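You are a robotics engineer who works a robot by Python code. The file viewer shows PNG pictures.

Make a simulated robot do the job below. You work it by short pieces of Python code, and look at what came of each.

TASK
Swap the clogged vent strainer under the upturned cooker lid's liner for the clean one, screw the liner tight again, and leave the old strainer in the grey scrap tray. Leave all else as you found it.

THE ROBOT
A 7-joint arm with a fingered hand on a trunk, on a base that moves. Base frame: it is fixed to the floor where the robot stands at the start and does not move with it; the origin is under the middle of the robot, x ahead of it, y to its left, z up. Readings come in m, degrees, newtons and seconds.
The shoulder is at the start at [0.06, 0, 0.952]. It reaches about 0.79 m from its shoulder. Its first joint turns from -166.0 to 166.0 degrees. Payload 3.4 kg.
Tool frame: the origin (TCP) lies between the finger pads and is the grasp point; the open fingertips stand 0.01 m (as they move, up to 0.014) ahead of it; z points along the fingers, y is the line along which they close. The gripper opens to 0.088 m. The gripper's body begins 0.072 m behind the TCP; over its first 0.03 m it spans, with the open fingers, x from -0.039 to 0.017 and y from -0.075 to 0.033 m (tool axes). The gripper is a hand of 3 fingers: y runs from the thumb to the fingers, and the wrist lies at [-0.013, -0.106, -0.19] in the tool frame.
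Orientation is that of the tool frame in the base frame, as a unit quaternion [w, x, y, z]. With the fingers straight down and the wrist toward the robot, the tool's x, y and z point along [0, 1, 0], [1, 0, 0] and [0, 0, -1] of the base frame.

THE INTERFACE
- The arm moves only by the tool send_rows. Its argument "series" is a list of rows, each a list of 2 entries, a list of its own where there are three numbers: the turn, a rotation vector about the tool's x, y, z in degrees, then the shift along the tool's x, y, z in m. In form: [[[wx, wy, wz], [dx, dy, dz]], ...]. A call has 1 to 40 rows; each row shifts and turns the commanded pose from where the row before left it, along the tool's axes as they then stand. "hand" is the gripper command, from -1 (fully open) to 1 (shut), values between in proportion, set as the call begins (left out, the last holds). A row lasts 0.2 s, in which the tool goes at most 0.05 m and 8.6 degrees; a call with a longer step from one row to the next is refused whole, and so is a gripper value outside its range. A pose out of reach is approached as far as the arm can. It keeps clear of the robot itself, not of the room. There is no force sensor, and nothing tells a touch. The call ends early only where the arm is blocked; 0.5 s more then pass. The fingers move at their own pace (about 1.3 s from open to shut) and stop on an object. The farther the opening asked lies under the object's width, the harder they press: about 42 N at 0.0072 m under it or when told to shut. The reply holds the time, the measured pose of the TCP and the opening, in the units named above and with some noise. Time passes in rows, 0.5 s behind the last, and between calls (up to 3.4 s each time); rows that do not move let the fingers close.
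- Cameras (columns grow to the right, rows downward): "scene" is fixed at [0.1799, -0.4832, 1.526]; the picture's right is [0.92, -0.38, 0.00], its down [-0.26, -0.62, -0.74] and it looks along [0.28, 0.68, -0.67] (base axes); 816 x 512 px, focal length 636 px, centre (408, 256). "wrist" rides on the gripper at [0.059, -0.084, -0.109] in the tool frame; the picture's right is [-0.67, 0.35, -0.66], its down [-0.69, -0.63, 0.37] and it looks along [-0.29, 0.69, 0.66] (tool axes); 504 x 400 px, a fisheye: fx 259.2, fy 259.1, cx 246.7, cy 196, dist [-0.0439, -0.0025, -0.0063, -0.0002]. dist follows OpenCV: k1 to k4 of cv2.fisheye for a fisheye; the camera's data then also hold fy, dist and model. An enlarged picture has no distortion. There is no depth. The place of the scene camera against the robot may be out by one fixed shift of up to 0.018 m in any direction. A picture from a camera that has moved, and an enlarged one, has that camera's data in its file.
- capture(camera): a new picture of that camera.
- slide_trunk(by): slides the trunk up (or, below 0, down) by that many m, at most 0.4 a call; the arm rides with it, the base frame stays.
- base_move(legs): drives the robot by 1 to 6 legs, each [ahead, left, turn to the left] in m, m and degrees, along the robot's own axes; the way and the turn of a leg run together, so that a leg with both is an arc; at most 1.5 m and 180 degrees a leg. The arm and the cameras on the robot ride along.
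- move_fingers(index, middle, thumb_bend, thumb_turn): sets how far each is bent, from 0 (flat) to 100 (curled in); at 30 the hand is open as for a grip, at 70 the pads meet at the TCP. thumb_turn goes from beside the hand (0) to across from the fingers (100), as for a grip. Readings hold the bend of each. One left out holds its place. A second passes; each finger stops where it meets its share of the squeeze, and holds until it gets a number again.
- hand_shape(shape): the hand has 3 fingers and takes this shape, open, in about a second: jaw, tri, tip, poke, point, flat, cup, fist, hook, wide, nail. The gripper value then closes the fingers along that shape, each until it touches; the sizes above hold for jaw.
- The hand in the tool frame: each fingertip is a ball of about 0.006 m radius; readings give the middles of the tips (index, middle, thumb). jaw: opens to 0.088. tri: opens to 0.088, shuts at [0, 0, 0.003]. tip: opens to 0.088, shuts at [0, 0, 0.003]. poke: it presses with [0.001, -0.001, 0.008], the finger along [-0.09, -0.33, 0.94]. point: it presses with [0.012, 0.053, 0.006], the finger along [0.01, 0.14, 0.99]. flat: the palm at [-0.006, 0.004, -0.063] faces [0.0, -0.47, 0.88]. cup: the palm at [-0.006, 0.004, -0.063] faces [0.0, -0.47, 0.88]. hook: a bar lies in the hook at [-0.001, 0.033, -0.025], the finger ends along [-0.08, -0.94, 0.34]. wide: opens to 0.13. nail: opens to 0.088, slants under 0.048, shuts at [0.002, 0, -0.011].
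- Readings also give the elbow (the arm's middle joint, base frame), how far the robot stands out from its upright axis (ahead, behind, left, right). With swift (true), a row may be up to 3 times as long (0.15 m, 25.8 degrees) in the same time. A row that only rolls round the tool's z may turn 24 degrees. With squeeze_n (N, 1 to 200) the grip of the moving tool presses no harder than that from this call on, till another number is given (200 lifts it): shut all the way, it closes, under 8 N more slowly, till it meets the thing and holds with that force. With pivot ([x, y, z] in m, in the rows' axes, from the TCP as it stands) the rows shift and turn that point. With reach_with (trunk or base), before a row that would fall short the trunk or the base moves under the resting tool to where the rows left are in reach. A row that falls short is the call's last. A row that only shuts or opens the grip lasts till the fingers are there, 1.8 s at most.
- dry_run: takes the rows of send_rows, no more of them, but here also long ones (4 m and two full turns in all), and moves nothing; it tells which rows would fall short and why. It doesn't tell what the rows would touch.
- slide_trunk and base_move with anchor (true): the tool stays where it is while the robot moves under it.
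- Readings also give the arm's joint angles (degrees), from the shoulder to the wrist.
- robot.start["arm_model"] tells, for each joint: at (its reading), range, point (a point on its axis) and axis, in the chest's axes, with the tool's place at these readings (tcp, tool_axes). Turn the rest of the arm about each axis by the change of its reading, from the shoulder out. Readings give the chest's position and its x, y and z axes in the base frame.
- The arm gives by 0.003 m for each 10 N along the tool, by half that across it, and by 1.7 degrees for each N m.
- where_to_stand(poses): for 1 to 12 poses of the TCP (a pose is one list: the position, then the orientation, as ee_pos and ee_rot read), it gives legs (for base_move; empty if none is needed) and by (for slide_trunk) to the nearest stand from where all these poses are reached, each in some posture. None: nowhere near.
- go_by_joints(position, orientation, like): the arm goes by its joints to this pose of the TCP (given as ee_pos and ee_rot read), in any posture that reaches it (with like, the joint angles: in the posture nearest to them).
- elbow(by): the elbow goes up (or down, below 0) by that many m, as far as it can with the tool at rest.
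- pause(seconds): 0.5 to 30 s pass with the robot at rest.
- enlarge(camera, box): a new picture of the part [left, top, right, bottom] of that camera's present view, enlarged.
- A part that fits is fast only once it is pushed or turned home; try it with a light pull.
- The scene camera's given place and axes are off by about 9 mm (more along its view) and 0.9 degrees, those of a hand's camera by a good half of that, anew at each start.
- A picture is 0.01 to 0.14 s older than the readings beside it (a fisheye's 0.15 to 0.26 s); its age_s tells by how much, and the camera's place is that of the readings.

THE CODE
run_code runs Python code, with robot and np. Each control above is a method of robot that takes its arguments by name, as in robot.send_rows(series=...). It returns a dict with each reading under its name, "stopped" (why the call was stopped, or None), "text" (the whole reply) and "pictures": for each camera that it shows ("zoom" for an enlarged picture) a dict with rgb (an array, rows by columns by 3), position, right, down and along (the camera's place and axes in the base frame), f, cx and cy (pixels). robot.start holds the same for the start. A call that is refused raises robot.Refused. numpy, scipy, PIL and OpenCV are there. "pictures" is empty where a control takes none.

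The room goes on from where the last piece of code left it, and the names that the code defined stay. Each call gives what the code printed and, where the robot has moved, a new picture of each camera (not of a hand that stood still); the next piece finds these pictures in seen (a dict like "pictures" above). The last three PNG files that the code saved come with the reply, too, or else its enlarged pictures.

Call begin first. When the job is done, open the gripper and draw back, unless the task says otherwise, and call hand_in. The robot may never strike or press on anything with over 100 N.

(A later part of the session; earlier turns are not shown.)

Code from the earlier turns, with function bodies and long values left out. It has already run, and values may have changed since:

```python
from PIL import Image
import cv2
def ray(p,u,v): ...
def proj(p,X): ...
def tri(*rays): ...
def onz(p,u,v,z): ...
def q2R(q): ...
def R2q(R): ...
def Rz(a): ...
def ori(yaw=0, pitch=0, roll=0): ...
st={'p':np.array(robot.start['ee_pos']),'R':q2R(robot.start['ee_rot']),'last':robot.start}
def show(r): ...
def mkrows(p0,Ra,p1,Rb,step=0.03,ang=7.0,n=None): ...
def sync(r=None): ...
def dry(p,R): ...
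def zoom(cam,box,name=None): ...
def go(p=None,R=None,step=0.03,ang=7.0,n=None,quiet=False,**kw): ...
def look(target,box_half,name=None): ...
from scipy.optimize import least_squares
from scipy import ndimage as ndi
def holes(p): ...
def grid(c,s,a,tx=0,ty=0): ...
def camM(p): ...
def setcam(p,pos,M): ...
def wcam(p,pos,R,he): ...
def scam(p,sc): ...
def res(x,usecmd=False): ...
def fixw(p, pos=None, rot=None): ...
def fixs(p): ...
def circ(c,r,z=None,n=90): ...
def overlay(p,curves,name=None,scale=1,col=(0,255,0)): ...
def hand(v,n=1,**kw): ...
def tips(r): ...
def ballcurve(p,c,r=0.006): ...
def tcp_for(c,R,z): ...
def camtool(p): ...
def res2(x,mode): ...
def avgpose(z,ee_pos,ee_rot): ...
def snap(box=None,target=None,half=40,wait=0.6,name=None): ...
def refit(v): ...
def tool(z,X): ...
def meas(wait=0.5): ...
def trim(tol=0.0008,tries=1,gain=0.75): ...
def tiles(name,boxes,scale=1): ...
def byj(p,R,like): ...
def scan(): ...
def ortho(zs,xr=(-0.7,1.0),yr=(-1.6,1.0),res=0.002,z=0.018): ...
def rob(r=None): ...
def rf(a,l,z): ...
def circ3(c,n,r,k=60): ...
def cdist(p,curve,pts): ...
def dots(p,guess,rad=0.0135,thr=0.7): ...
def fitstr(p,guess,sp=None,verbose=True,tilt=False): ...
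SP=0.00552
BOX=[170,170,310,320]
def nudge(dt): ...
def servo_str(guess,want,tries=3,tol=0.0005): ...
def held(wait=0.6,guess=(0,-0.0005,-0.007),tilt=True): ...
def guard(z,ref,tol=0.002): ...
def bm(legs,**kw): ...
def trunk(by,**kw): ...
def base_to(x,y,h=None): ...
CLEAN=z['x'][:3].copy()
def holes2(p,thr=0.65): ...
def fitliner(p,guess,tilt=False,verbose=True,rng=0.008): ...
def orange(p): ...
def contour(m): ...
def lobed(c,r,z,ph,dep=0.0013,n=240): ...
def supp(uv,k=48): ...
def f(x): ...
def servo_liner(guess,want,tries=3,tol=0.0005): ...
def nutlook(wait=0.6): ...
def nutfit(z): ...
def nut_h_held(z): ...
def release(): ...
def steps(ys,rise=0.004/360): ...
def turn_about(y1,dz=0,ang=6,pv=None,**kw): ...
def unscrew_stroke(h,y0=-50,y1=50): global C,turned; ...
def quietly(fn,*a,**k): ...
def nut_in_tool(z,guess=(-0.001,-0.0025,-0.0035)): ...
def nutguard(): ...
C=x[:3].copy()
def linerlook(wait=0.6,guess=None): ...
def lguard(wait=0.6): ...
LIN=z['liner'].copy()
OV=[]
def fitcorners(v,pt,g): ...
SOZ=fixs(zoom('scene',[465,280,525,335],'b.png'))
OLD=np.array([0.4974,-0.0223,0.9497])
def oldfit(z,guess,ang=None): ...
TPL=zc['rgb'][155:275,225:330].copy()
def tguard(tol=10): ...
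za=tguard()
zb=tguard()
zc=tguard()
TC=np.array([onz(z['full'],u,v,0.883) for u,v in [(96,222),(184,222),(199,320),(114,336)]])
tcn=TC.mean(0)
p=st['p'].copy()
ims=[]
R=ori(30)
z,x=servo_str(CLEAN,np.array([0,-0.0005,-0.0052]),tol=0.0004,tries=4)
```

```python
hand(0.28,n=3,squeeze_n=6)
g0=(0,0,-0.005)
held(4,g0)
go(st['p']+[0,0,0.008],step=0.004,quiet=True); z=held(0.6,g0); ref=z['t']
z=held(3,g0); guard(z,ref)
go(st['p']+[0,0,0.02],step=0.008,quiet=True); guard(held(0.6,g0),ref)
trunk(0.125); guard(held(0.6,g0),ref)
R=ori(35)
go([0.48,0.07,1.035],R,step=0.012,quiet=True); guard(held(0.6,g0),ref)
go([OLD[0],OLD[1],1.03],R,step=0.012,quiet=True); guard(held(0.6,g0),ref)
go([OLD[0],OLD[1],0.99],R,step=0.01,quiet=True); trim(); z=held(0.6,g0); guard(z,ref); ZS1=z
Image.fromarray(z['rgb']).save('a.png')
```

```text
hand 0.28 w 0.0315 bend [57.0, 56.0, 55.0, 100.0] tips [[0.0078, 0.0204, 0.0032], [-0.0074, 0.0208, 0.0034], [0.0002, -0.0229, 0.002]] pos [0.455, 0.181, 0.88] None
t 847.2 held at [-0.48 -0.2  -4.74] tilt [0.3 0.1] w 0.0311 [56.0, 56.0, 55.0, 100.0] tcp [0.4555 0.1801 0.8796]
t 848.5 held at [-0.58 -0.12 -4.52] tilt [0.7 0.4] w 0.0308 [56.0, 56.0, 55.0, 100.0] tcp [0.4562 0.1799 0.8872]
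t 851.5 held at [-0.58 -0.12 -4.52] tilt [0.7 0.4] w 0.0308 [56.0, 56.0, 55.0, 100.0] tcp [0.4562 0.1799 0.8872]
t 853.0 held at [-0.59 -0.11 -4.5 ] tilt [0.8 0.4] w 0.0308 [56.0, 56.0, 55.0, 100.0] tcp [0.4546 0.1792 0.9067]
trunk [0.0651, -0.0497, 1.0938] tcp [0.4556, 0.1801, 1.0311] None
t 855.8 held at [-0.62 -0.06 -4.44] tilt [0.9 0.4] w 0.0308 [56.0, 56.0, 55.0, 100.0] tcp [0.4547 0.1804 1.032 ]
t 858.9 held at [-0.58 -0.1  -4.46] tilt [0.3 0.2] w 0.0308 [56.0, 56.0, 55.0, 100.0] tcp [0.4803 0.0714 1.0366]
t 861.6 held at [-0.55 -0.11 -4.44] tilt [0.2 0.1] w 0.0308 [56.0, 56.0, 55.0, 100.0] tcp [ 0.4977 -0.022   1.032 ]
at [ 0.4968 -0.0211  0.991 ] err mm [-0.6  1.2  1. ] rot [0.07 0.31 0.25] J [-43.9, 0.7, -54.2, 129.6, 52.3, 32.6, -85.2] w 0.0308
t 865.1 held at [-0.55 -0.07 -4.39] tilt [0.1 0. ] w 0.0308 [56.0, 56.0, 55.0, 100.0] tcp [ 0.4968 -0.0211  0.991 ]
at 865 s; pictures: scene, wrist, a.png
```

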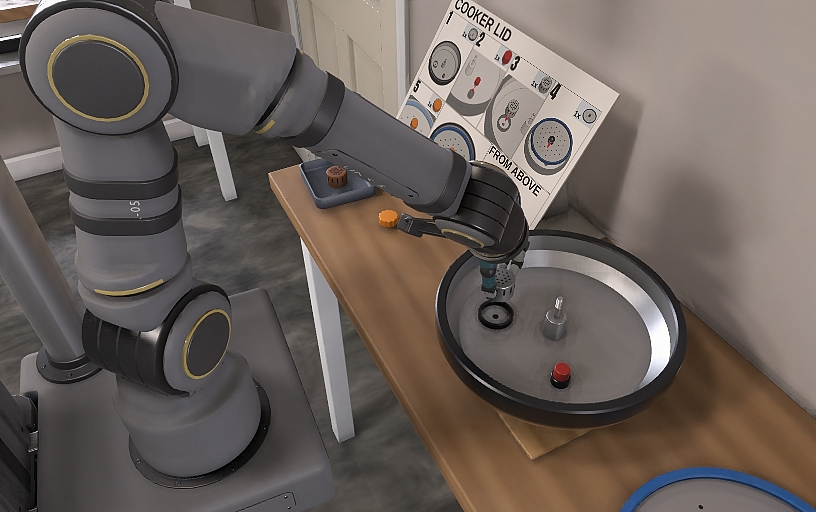

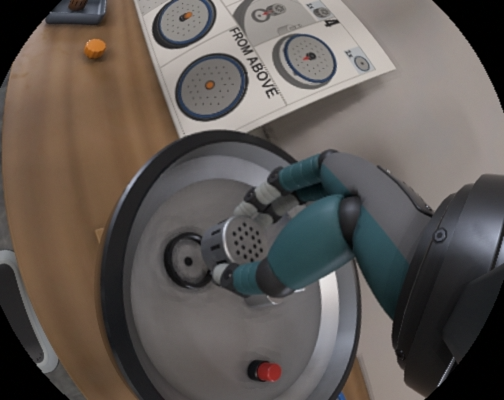

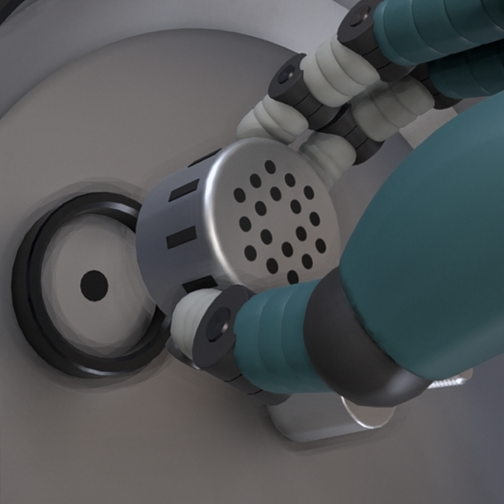

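```python
SS=fixs(zoom('scene',[470,290,520,335]))
def blob(p,uv,r=30):
    g=p['rgb'].astype(float).mean(2); u,v=int(uv[0]),int(uv[1]); sub=g[v-r:v+r,u-r:u+r]; m=sub<(np.percentile(sub,90)+sub.min())/2
    lab,n=ndi.label(m); k=lab[r,r]; ys,xs=np.nonzero(lab==k); return np.array([xs.mean()+u-r+.5,ys.mean()+v-r+.5])
d1=blob(ZS1,(94,286),24); g=proj(SS,np.r_[OLD[:2],0.925]); d2=blob(SS,g,50); print(d1,g,d2)
X,e=tri(ray(ZS1,*d1),ray(SS,*d2)); print(X,e); print(onz(ZS1,*d1,0.925),onz(SS,*d2,0.925))
def seatcurves(c): return [circ(c,0.0222),circ(c+[0,0,0.008],0.0222),circ(c+[0,0,0.008],0.0200),circ(c,0.0187),c]
a=overlay(ZS1,seatcurves(onz(ZS1,*d1,0.925)),scale=3)[500:1200,0:700]
b=overlay(SS,seatcurves(onz(SS,*d2,0.925)))
Image.fromarray(a).save('a.png');Image.fromarray(b).save('b.png')
```

```text
[ 94.2437 285.88  ] [415.2415 308.2974] [413.8985 302.2661]
[ 0.4978 -0.0206  0.9236] [0.0006, 0.0006]
[ 0.4962 -0.0207  0.925 ] [ 0.4977 -0.0214  0.925 ]
at 865 s; pictures: a.png, b.png
```

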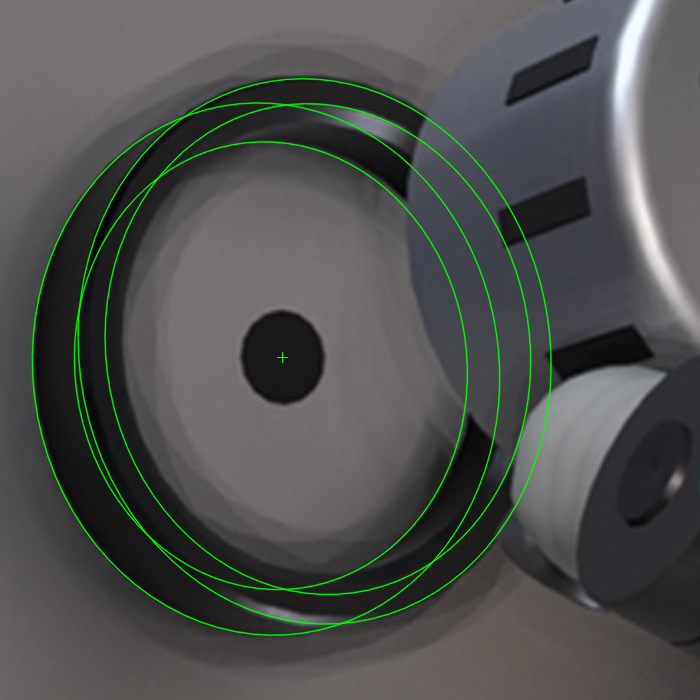

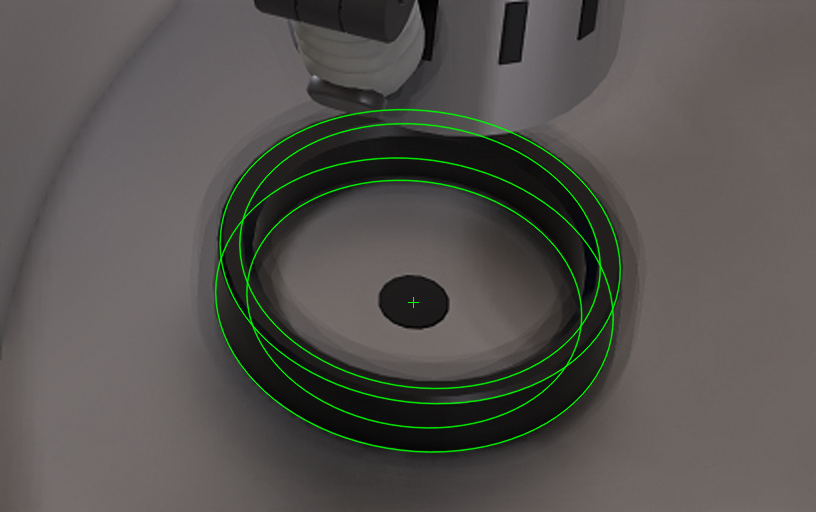

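```python
SEAT=np.array([0.4968,-0.0213,0.9245])
R=ori(35); off=R.apply([ref[0],ref[1],0])
go(np.r_[(SEAT-off)[:2],0.9565],R,step=0.006,quiet=True); trim()
def ringfit(z,g):
    # outer outline of the black ring on its free (left) side
    im=z['rgb'].astype(float).mean(2); c=proj(z,g+[0,0,0.004]); pts=[]
    cur=proj(z,np.r_[circ(g,0.0222),circ(g+[0,0,0.008],0.0222)]); sp=supp(cur); t=np.linspace(0,2*np.pi,48,endpoint=False)
    lab,n=ndi.label(ndi.gaussian_filter(im,1)<48); seed=proj(z,circ(g+[0,0,0.003],0.0222)); seed=seed[seed[:,0].argmin()]+[6,0]
    m=lab==lab[int(seed[1]),int(seed[0])]; cn=contour(m); sp=supp(cn); k=list(range(19,36))
    def f(x): return (supp(proj(z,np.r_[circ(np.r_[x,g[2]],0.0222),circ(np.r_[x,g[2]+0.008],0.0222)]))-sp)[k]
    s=least_squares(f,g[:2],x_scale=0.001,loss='soft_l1'); print('ring',s.x,'rms',np.sqrt(np.mean(s.fun**2)).round(2)); return np.r_[s.x,g[2]]
z=held(0.6,g0); rg=ringfit(z,SEAT); print('strainer',z['x'][:3],'diff mm',(rg-z['x'][:3])[:2]*1000)
overlay(z,seatcurves(rg)[:2]+[circ(z['x'][:3]-[0,0,0.0238],0.018)],'a.png',2)
SS=fixs(zoom('scene',[470,285,520,335],'b.png'))
```

```text
at [ 0.4966 -0.0205  0.9572] err mm [0.  0.2 0.7] rot [-0.13 -0.08  0.24] J [-46.6, 10.4, -58.6, 131.4, 70.8, 35.4, -101.1] w 0.0308
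t 868.7 held at [-0.55 -0.04 -4.33] tilt [0.3 0.4] w 0.0308 [56.0, 56.0, 55.0, 100.0] tcp [ 0.4966 -0.0205  0.9572]
ring [ 0.4974 -0.021 ] rms 0.47
strainer [ 0.4969 -0.0209  0.9616] diff mm [ 0.4765 -0.1061]
at 869 s; pictures: scene, wrist, a.png, b.png
```

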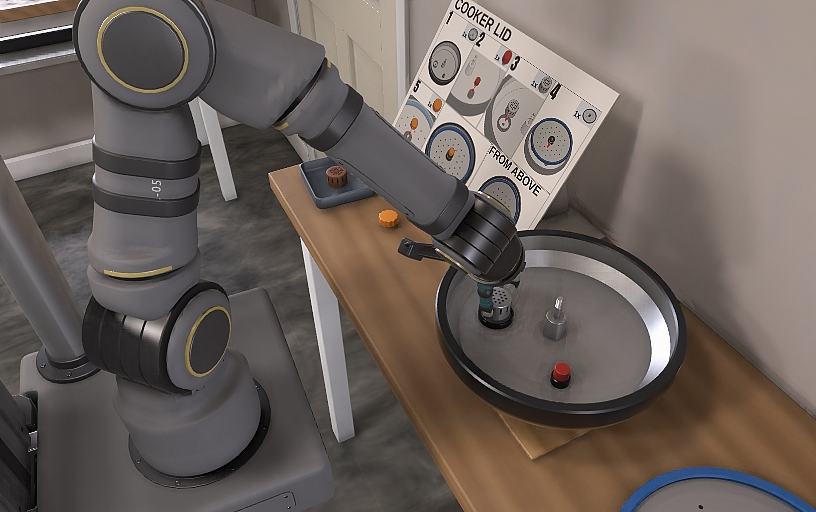

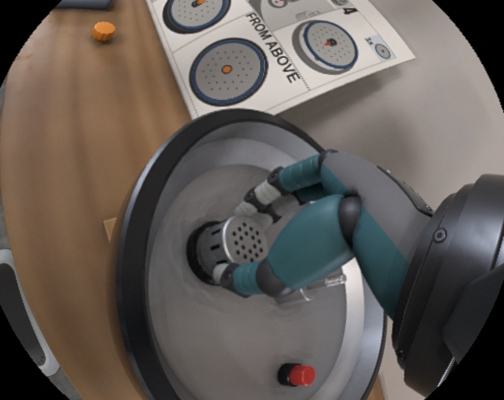

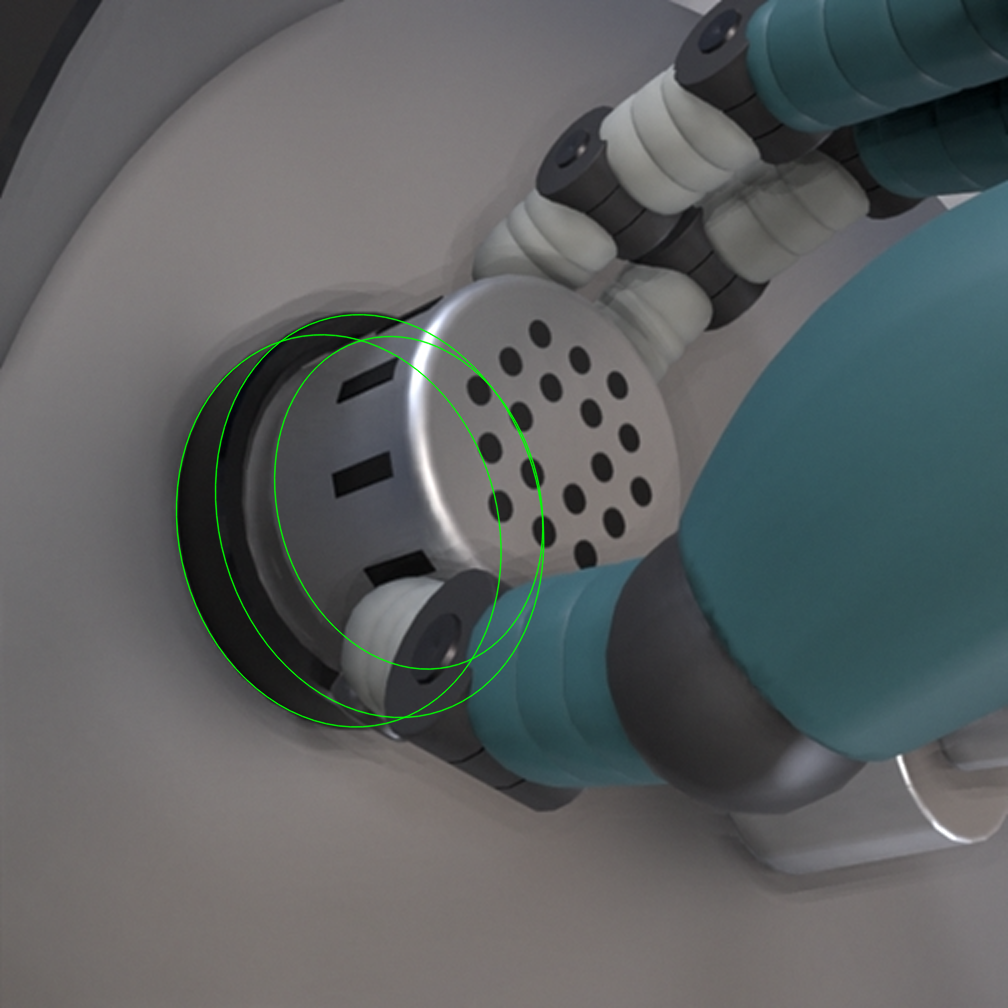

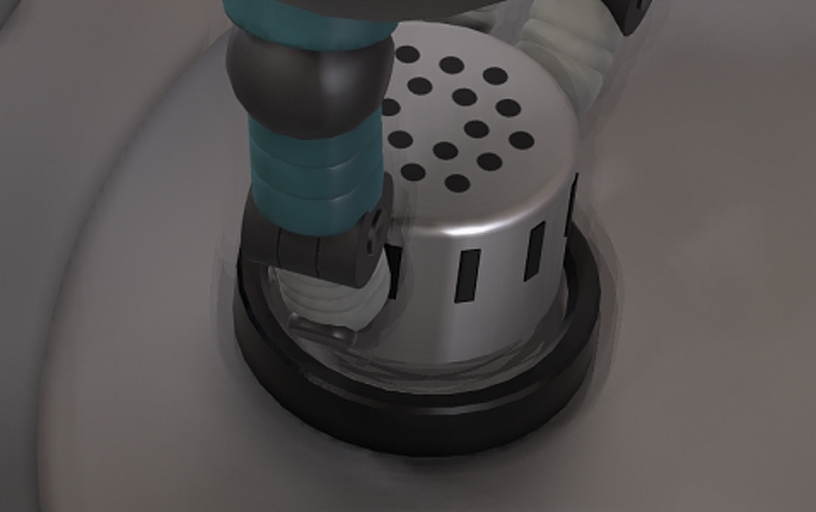

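```python
ims=[]
for dz in (0.004,0.003,0.003,0.002,0.0015):
    go(st['p']-[0,0,dz],step=0.002,quiet=True); z=held(0.6,g0); print('    top',z['x'][:3]); ims.append(z['rgb'])
    if z['t'][2]<ref[2]-0.0008: print('contact'); break
Image.fromarray(np.hstack(ims[-3:])).save('a.png'); SS=fixs(zoom('scene',[470,285,520,335],'b.png'))
```

```text
t 870.2 held at [-0.55 -0.03 -4.32] tilt [0.3 0.3] w 0.0308 [56.0, 56.0, 55.0, 100.0] tcp [ 0.4971 -0.0201  0.9528]
    top [ 0.4974 -0.0206  0.9571]
t 871.5 held at [-0.33 -0.22 -4.5 ] tilt [-0.8 -0.2] w 0.0308 [56.0, 56.0, 55.0, 100.0] tcp [ 0.4964 -0.02    0.949 ]
    top [ 0.4964 -0.0203  0.9535]
t 872.9 held at [-0.25 -0.34 -4.57] tilt [-1.8 -0.8] w 0.0306 [56.0, 56.0, 55.0, 100.0] tcp [ 0.4971 -0.0192  0.9465]
    top [ 0.497  -0.0196  0.9511]
t 874.1 held at [-0.84 -0.23 -4.18] tilt [-0.4 -0.3] w 0.0303 [57.0, 56.0, 56.0, 100.0] tcp [ 0.4978 -0.0195  0.9456]
    top [ 0.4981 -0.0204  0.9498]
t 875.3 held at [-1.76 -0.1  -4.83] tilt [ 0.1 -0.4] w 0.0304 [57.0, 57.0, 55.0, 100.0] tcp [ 0.4974 -0.0198  0.9437]
    top [ 0.4984 -0.0212  0.9485]
at 875 s; pictures: scene, wrist, a.png, b.png
```

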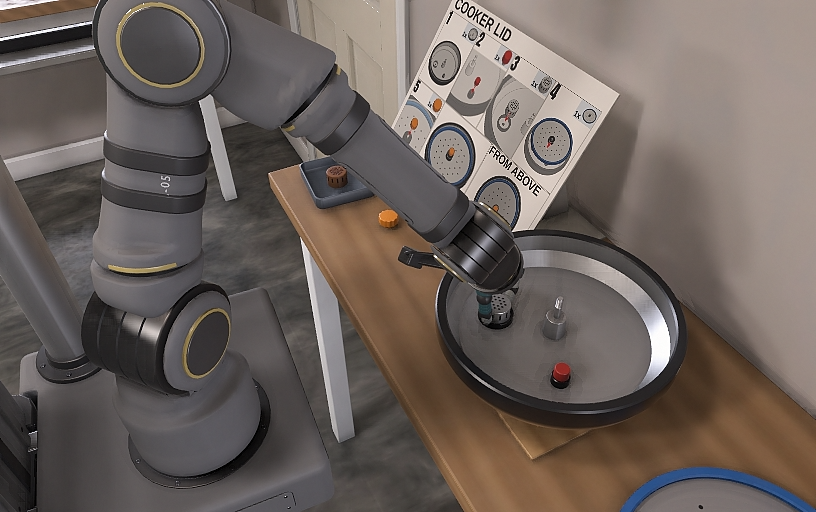

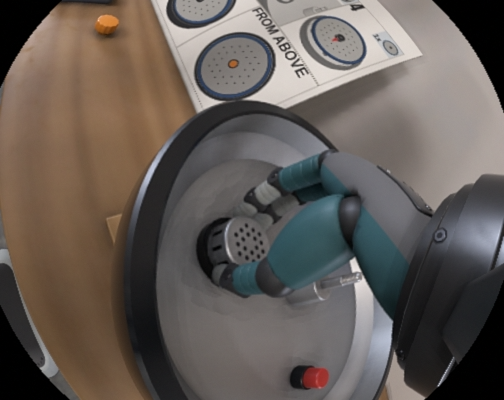

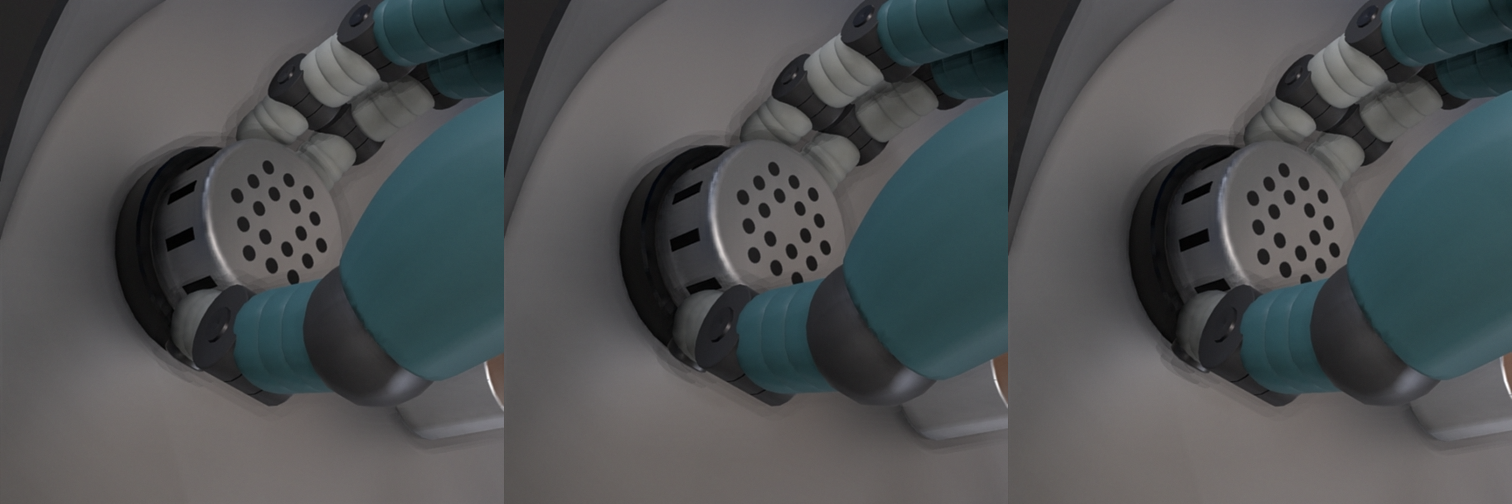

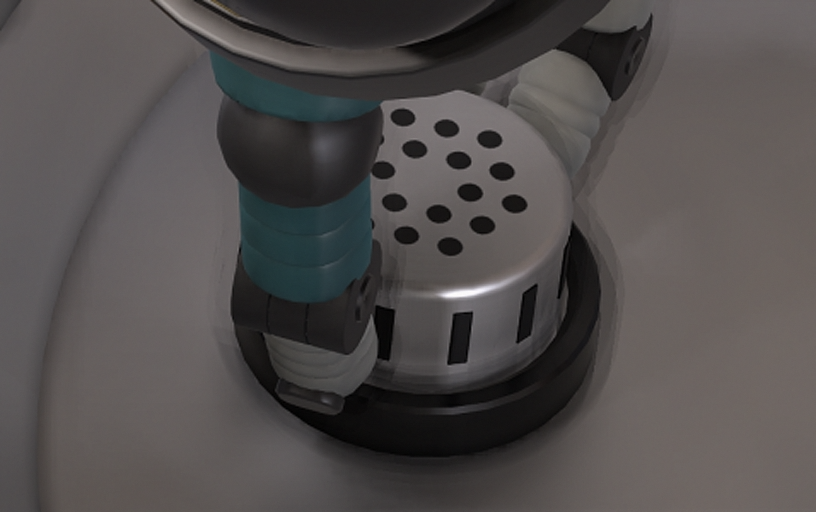

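```python
hand(-0.3,n=2); z=held(0.6,g0); print(z['x'][:3])
go(st['p']+[0,0,0.05],step=0.012,quiet=True)
og=np.array([0.4995,-0.0131,0.945]); R=ori(30); go(og-R.apply([0.02,0.04,0.10]),R,quiet=True)
zn=snap(target=og-[0,0,0.008],half=36); x=fitstr(zn,OLD,SP,tilt=True)
S2=fixs(zoom('scene',[465,280,525,335]))
Image.fromarray(np.hstack([OV[1]['rgb'],zn['rgb']])).save('a.png')
Image.fromarray(np.hstack([SOZ['rgb'][:,150:700],S2['rgb'][:,150:700]])).save('b.png')
STV=snap(target=np.r_[C[:2],0.96],half=60,name='c.png')
```

```text
hand -0.3 w 0.059 bend [44.0, 44.0, 42.0, 99.0] tips [[0.0071, 0.0344, 0.0036], [-0.0072, 0.035, 0.0033], [0.0002, -0.035, 0.0024]] pos [0.4966, -0.0204, 0.9418] None
t 877.5 held at [-1.41 -1.21 -6.85] tilt [0.2 0. ] w 0.0591 [44.0, 44.0, 42.0, 99.0] tcp [ 0.4967 -0.0201  0.9425]
[ 0.4965 -0.0219  0.9494]
n 18 of 18 x [ 0.4968 -0.0212  0.9492] rot [47.5  0.5 -0. ] rms 0.14
at 882 s; pictures: scene, wrist, a.png, b.png, c.png
```

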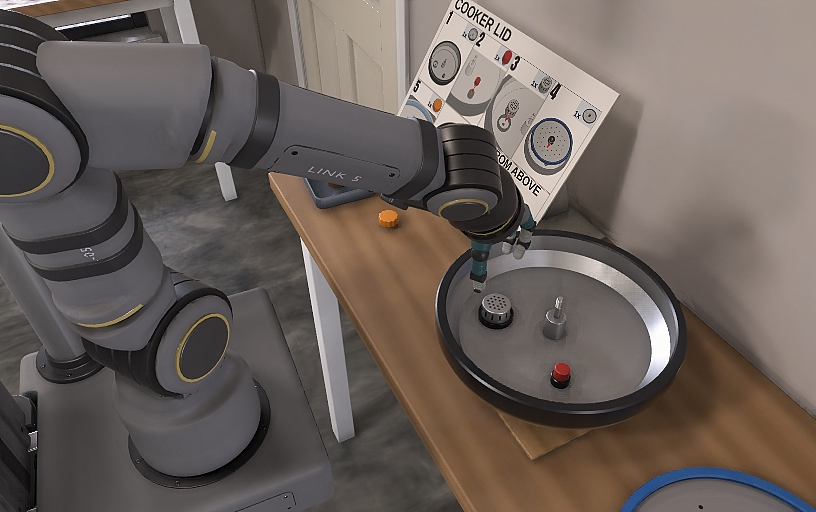

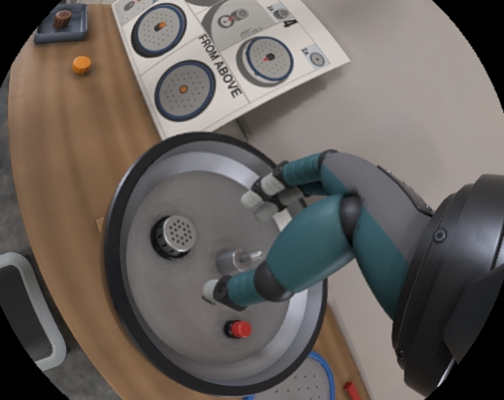

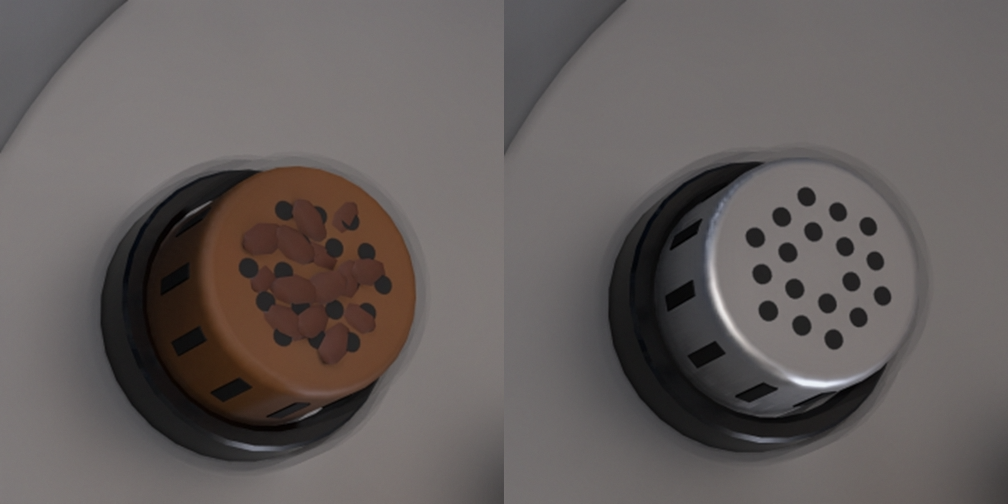

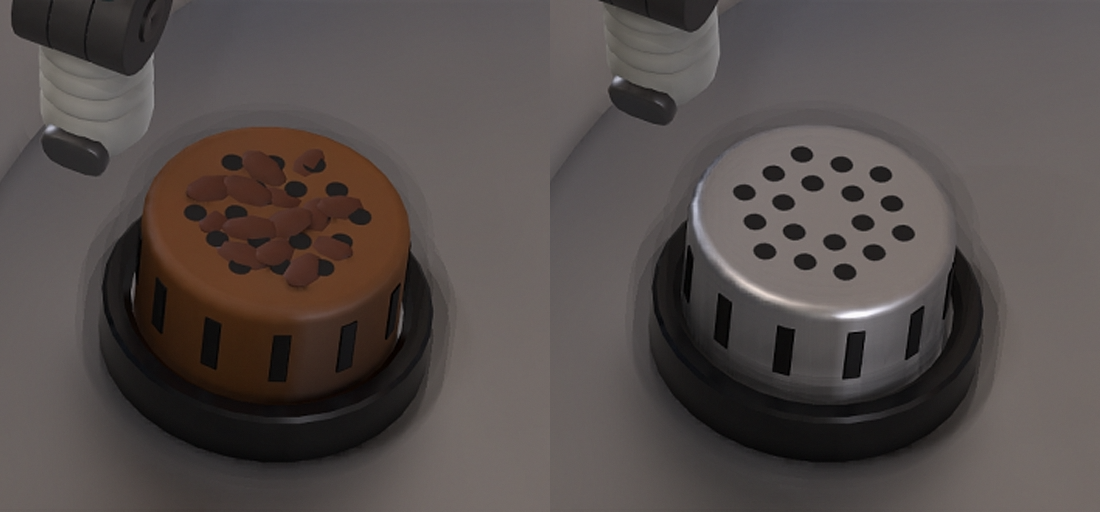

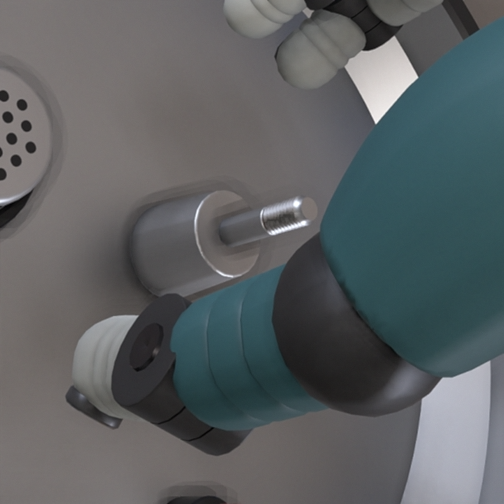

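```python
tipg=np.r_[C[:2],0.985]; TV=[]
for yaw in (20,-35):
    R=ori(yaw); go(tipg-R.apply([0.015,0.02,0.05]),R,quiet=True); print(st['last']['joint angles'])
    TV.append(snap(target=tipg-[0,0,0.005],half=25))
ST2=fixs(zoom('scene',[535,285,585,345]))
Image.fromarray(np.hstack([overlay(v,[tipg]) for v in TV])).save('a.png'); overlay(ST2,[tipg],'b.png')
zoom('scene',[535,350,590,400],'c.png');
```

```text
[-42.5, 6.2, -62.1, 117.7, 47.5, 37.7, -69.8]
[-37.2, -1.8, -33.5, 122.8, -42.0, 36.0, 69.2]
at 886 s; pictures: scene, wrist, a.png, b.png, c.png
```

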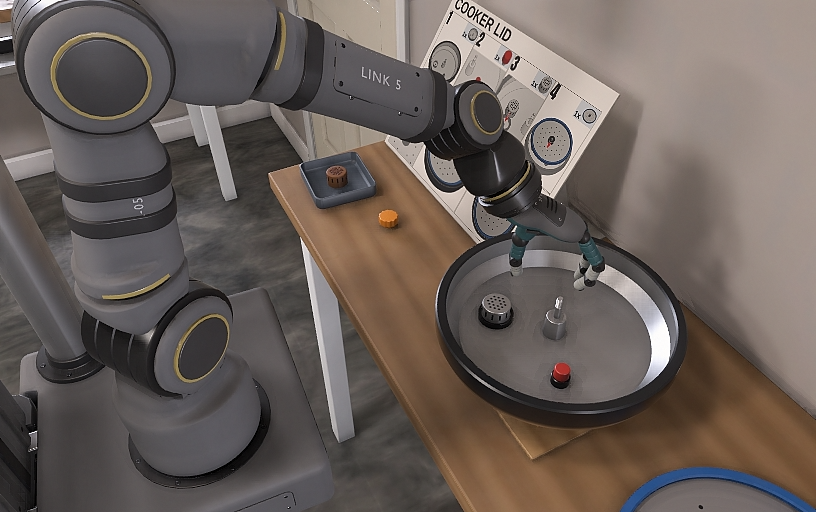

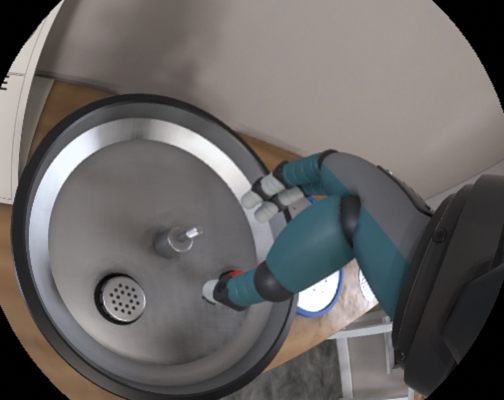

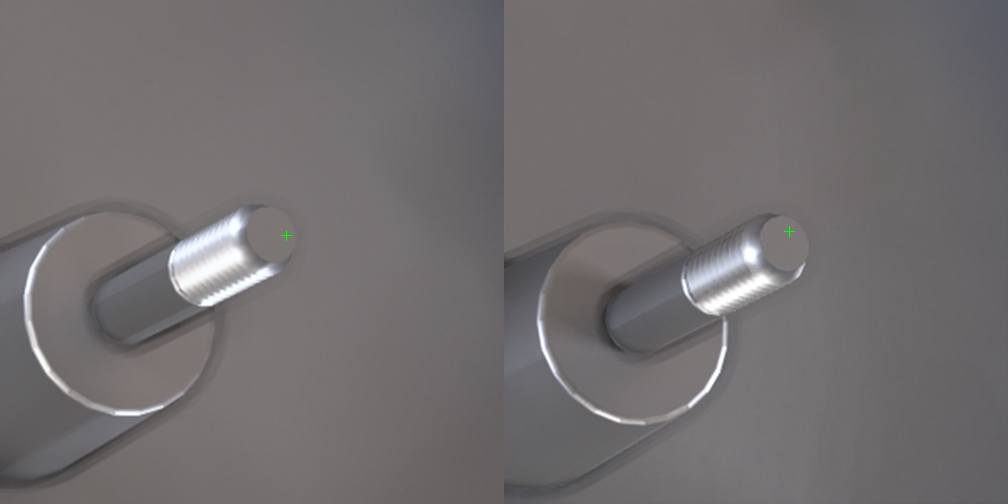

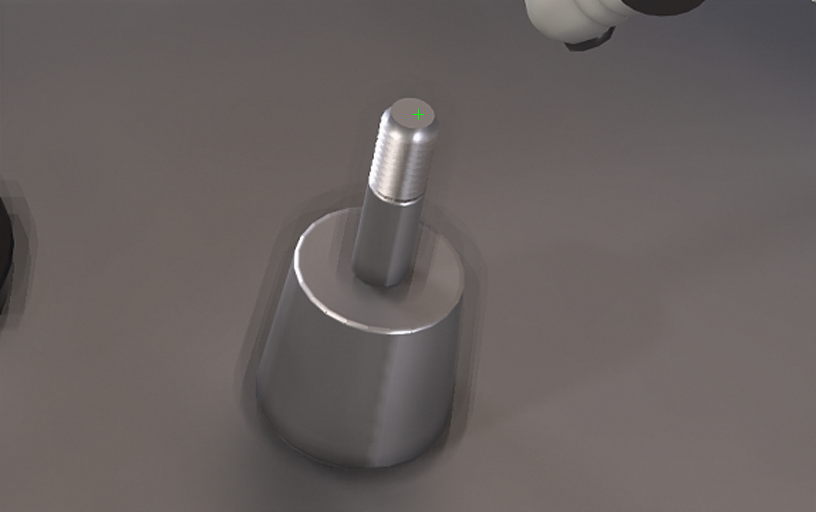

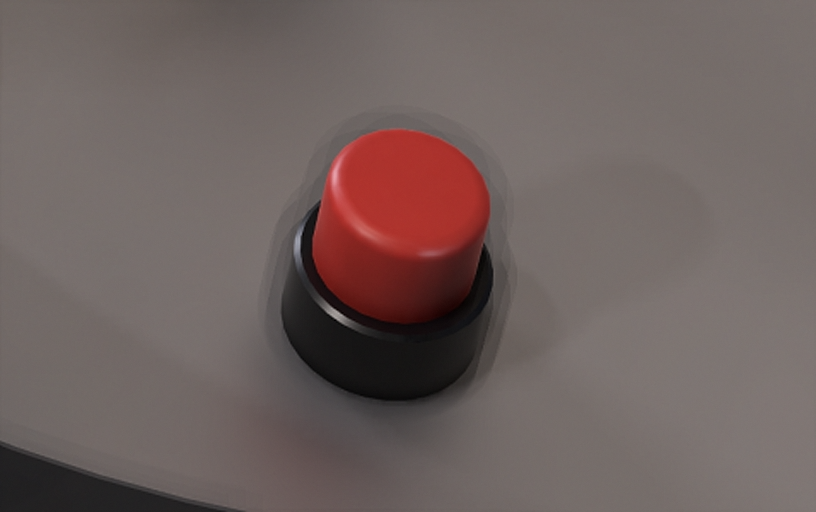

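```python
X,e=tri(ray(TV[0],270,235),ray(TV[1],280,242),ray(ST2,412,113)); print(X,e)
print(onz(TV[0],270,235,0.985),onz(TV[1],280,242,0.985),onz(ST2,412,113,0.985),onz(STV,306.5,210,0.985))
TIP=np.r_[onz(ST2,412,113,0.985)[:2],0.985]
go([0.54,-0.12,1.09],ori(-15),quiet=True)
go([0.58,-0.39,1.05],ori(-20),quiet=True); print(st['last']['joint angles'],st['last']['elbow'])
hand(-0.5)
go([LIN[0]+0.001,LIN[1],0.92],ori(-20),step=0.02,quiet=True); trim(); print(st['last']['elbow'])
go([LIN[0]+0.001,LIN[1],0.881],step=0.008,quiet=True)
z,x=servo_liner(LIN[:3],np.array([-0.0004,-0.0015,0.0118]),tries=4,tol=0.0004)
```

```text
[ 0.552  -0.0714  0.9847] [0.0005, 0.0002, 0.0004]
[ 0.5513 -0.0711  0.985 ] [ 0.5519 -0.0714  0.985 ] [ 0.5524 -0.0715  0.985 ] [ 0.5499 -0.0715  0.985 ]
[15.1, 38.9, -43.4, 74.7, 54.8, 49.5, -50.8] [0.2969, -0.115, 1.2824]
hand -0.5 w 0.0679 bend [40.0, 40.0, 39.0, 99.0] tips [[0.0067, 0.0391, 0.0034], [-0.0072, 0.0379, 0.0029], [0.0, -0.0392, 0.0034]] pos [0.5818, -0.3892, 1.0465] None
at [ 0.5859 -0.3938  0.9204] err mm [ 1.  -0.6  0.4] rot [-0.21  0.02 -0.18] J [19.8, 49.3, -34.7, 80.6, 69.9, 36.1, -67.0] w 0.0679
[0.3229, -0.1359, 1.2434]
liner in tool mm [-0.33 -1.03 18.06] world [ 0.5843 -0.3931  0.8658] rot -12.79
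liner in tool mm [-0.25 -2.21 11.88] world [ 0.5846 -0.3935  0.8661] rot -12.82
liner in tool mm [-0.18 -2.16 11.59] world [ 0.5846 -0.3935  0.8661] rot -12.84
liner in tool mm [-0.19 -1.1  11.34] world [ 0.5834 -0.3938  0.865 ] rot -12.79
liner in tool mm [-1.12 -1.09 12.01] world [ 0.5835 -0.3934  0.8654] rot -12.78
at 901 s; pictures: scene, wrist, 1658_zoom.png, 1662_zoom.png, 1666_zoom.png
```

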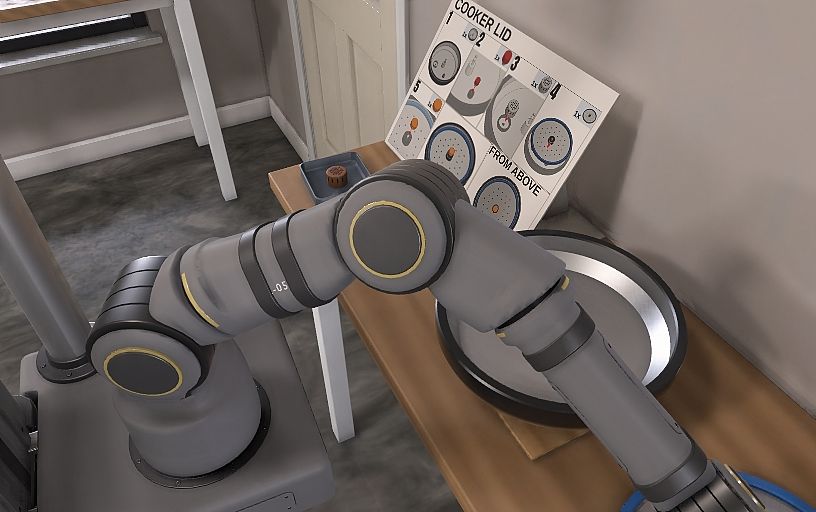

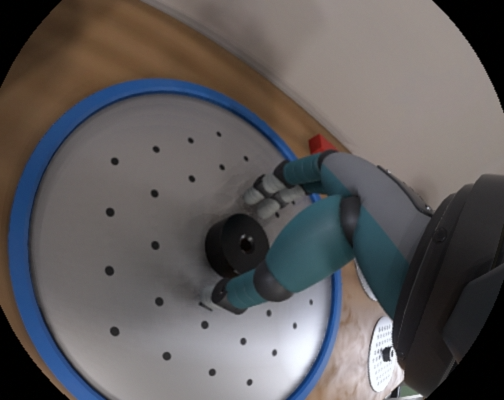

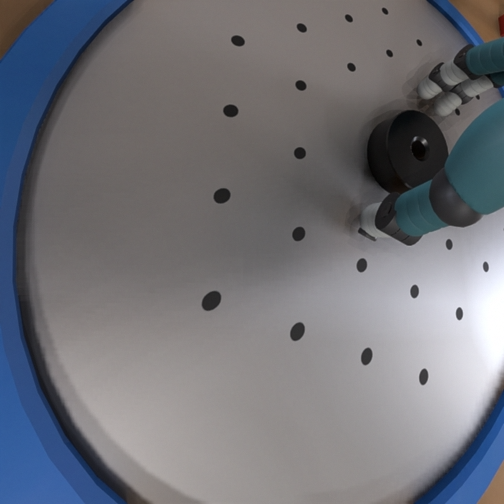

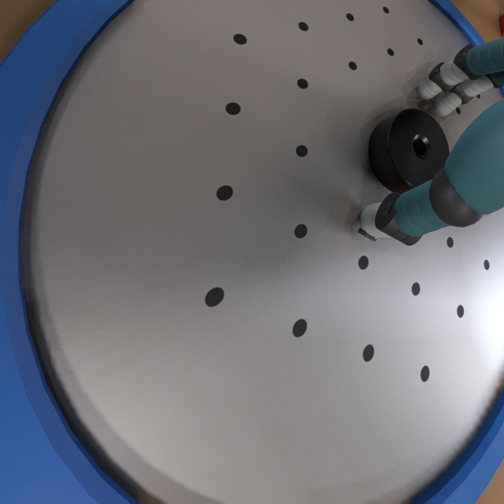

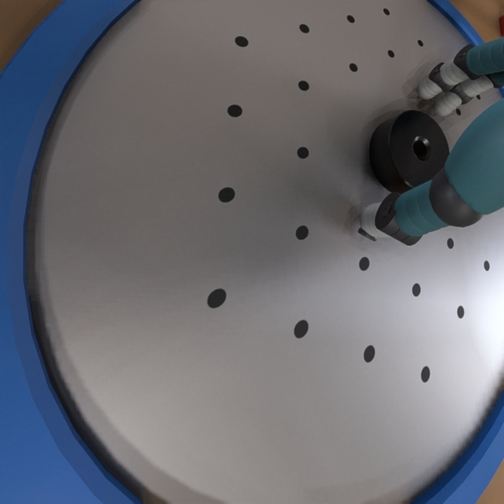

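```python
nudge([-0.0006,0,0]); linerlook()
hand(0.42,n=3,squeeze_n=18); linerlook(2)
go(st['p']+[0,0,0.008],step=0.003,quiet=True); z=linerlook(); lref=z['t'].copy()
p=st['p'].copy(); p[2]=0.96; go(p,step=0.01,quiet=True); lguard()
p[2]=1.04; go(p,step=0.012,quiet=True); lguard()
go([0.565,-0.23,1.04],ori(-10),step=0.012,quiet=True); lguard()
R=ori(-1.5); go(np.r_[(TIP-R.apply([lref[0],lref[1],0]))[:2],1.035],R,step=0.012,quiet=True); trim(); z=lguard()
```

```text
t 901.8 w 0.0679 liner in tool [-1.1 -1.1 12. ] world [ 0.5835 -0.3934  0.8655] rot,tilt [-12.8   0.   -0.1]
hand 0.42 w 0.0301 bend [58.0, 58.0, 55.0, 100.0] tips [[0.0088, 0.0188, 0.0037], [-0.0072, 0.0202, 0.0035], [-0.0003, -0.0257, 0.0024]] pos [0.5848, -0.3918, 0.8769] None
t 905.5 w 0.03 liner in tool [-0.2 -2.2 11.5] world [ 0.5829 -0.3923  0.8655] rot,tilt [-12.9  -0.   -0. ]
t 907.1 w 0.0286 liner in tool [-0.5 -2.  11.8] world [ 0.5835 -0.3939  0.8735] rot,tilt [-11.2   0.9   0.3]
t 909.9 w 0.0283 liner in tool [-0.2 -2.3 12. ] world [ 0.5839 -0.3939  0.9443] rot,tilt [-13.    0.5   0.1]
t 912.5 w 0.0283 liner in tool [ 0.2 -2.2 12.1] world [ 0.583  -0.3931  1.024 ] rot,tilt [-11.6   1.    0.3]
t 916.3 w 0.0281 liner in tool [ 0.9 -2.5 12.1] world [ 0.5635 -0.2286  1.0256] rot,tilt [-3.6  1.2 -0.2]
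at [ 0.5551 -0.0707  1.0337] err mm [ 0.8  0.4 -1.3] rot [0.03 0.13 0.04] J [-37.4, 2.4, -45.3, 119.4, 11.7, 22.4, -14.0] w 0.0288
t 921.9 w 0.0288 liner in tool [ 0.4 -2.5 12. ] world [ 0.5527 -0.0702  1.0217] rot,tilt [6.  0.5 0.4]
at 922 s; pictures: scene, wrist, 1687_zoom.png, 1691_zoom.png, 1700_zoom.png
```

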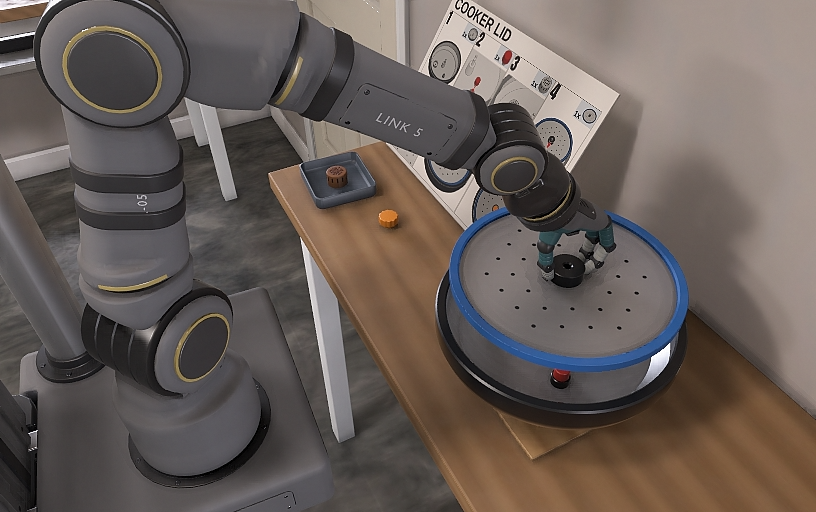

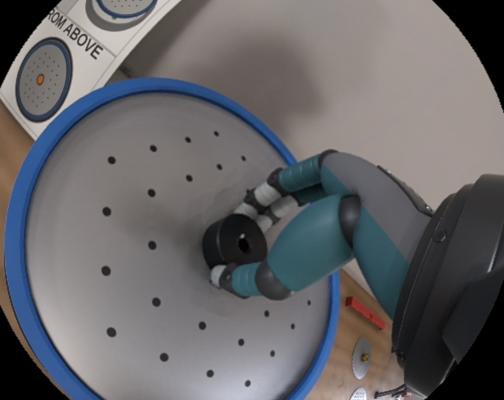

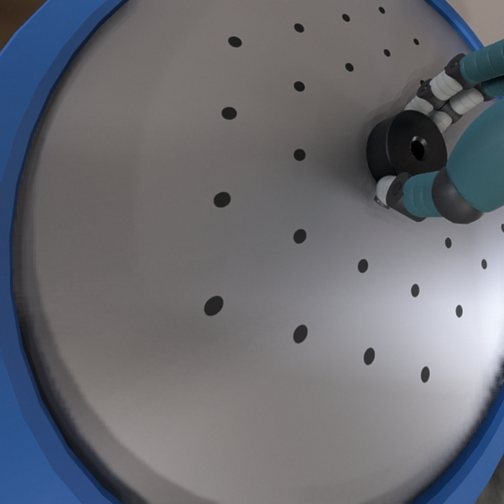

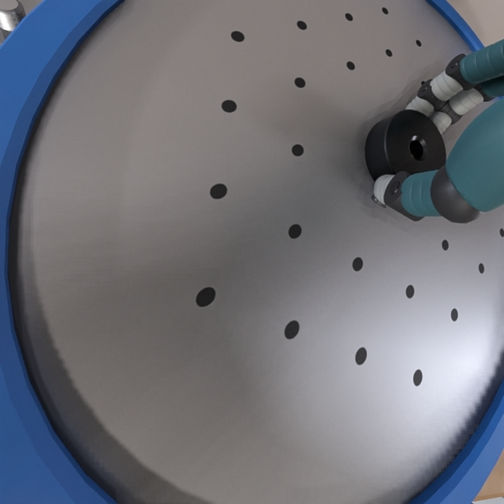

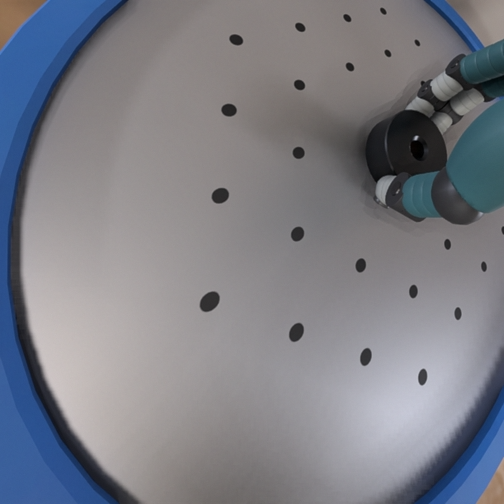

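```python
def both():
    z=linerlook(); s=fixs(zoom('scene',[465,225,665,385])); xs_=fitliner(s,z['liner'][:3],tilt=True,verbose=False,rng=0.004)
    # keep the scene's ray, take the height from both
    zz=(xs_[2]+z['liner'][2])/2; cs_=onz(s,*proj(s,xs_[:3]),zz); z['sc']=cs_
    print('    scene',xs_[:3],'tilt',np.degrees(xs_[4:6]).round(1),'| off tip mm: scene',((cs_-TIP)[:2]*1000).round(1),'wrist',((z['liner'][:2]-[0.5517,-0.0713])*1000).round(1)); return z
go(st['p']-[0,0,0.027],step=0.006,quiet=True)
for i in range(4):
    z=both(); e=0.6*(z['sc'][:2]-TIP[:2])+0.4*(z['liner'][:2]-[0.5517,-0.0713])
    if np.linalg.norm(e)<0.0006: break
    if i<3: go(st['p']-np.r_[e*0.85,0],quiet=True)
```

```text
t 924.0 w 0.0286 liner in tool [ 0.1 -2.5 12. ] world [ 0.5528 -0.0715  0.9941] rot,tilt [8.2 0.1 0.2]
    scene [ 0.5526 -0.0709  0.9938] tilt [0.3 0.2] | off tip mm: scene [0.1 0.6] wrist [ 1.1 -0.2]
at 924 s; pictures: scene, wrist, 1705_zoom.png, 1706_zoom.png
```

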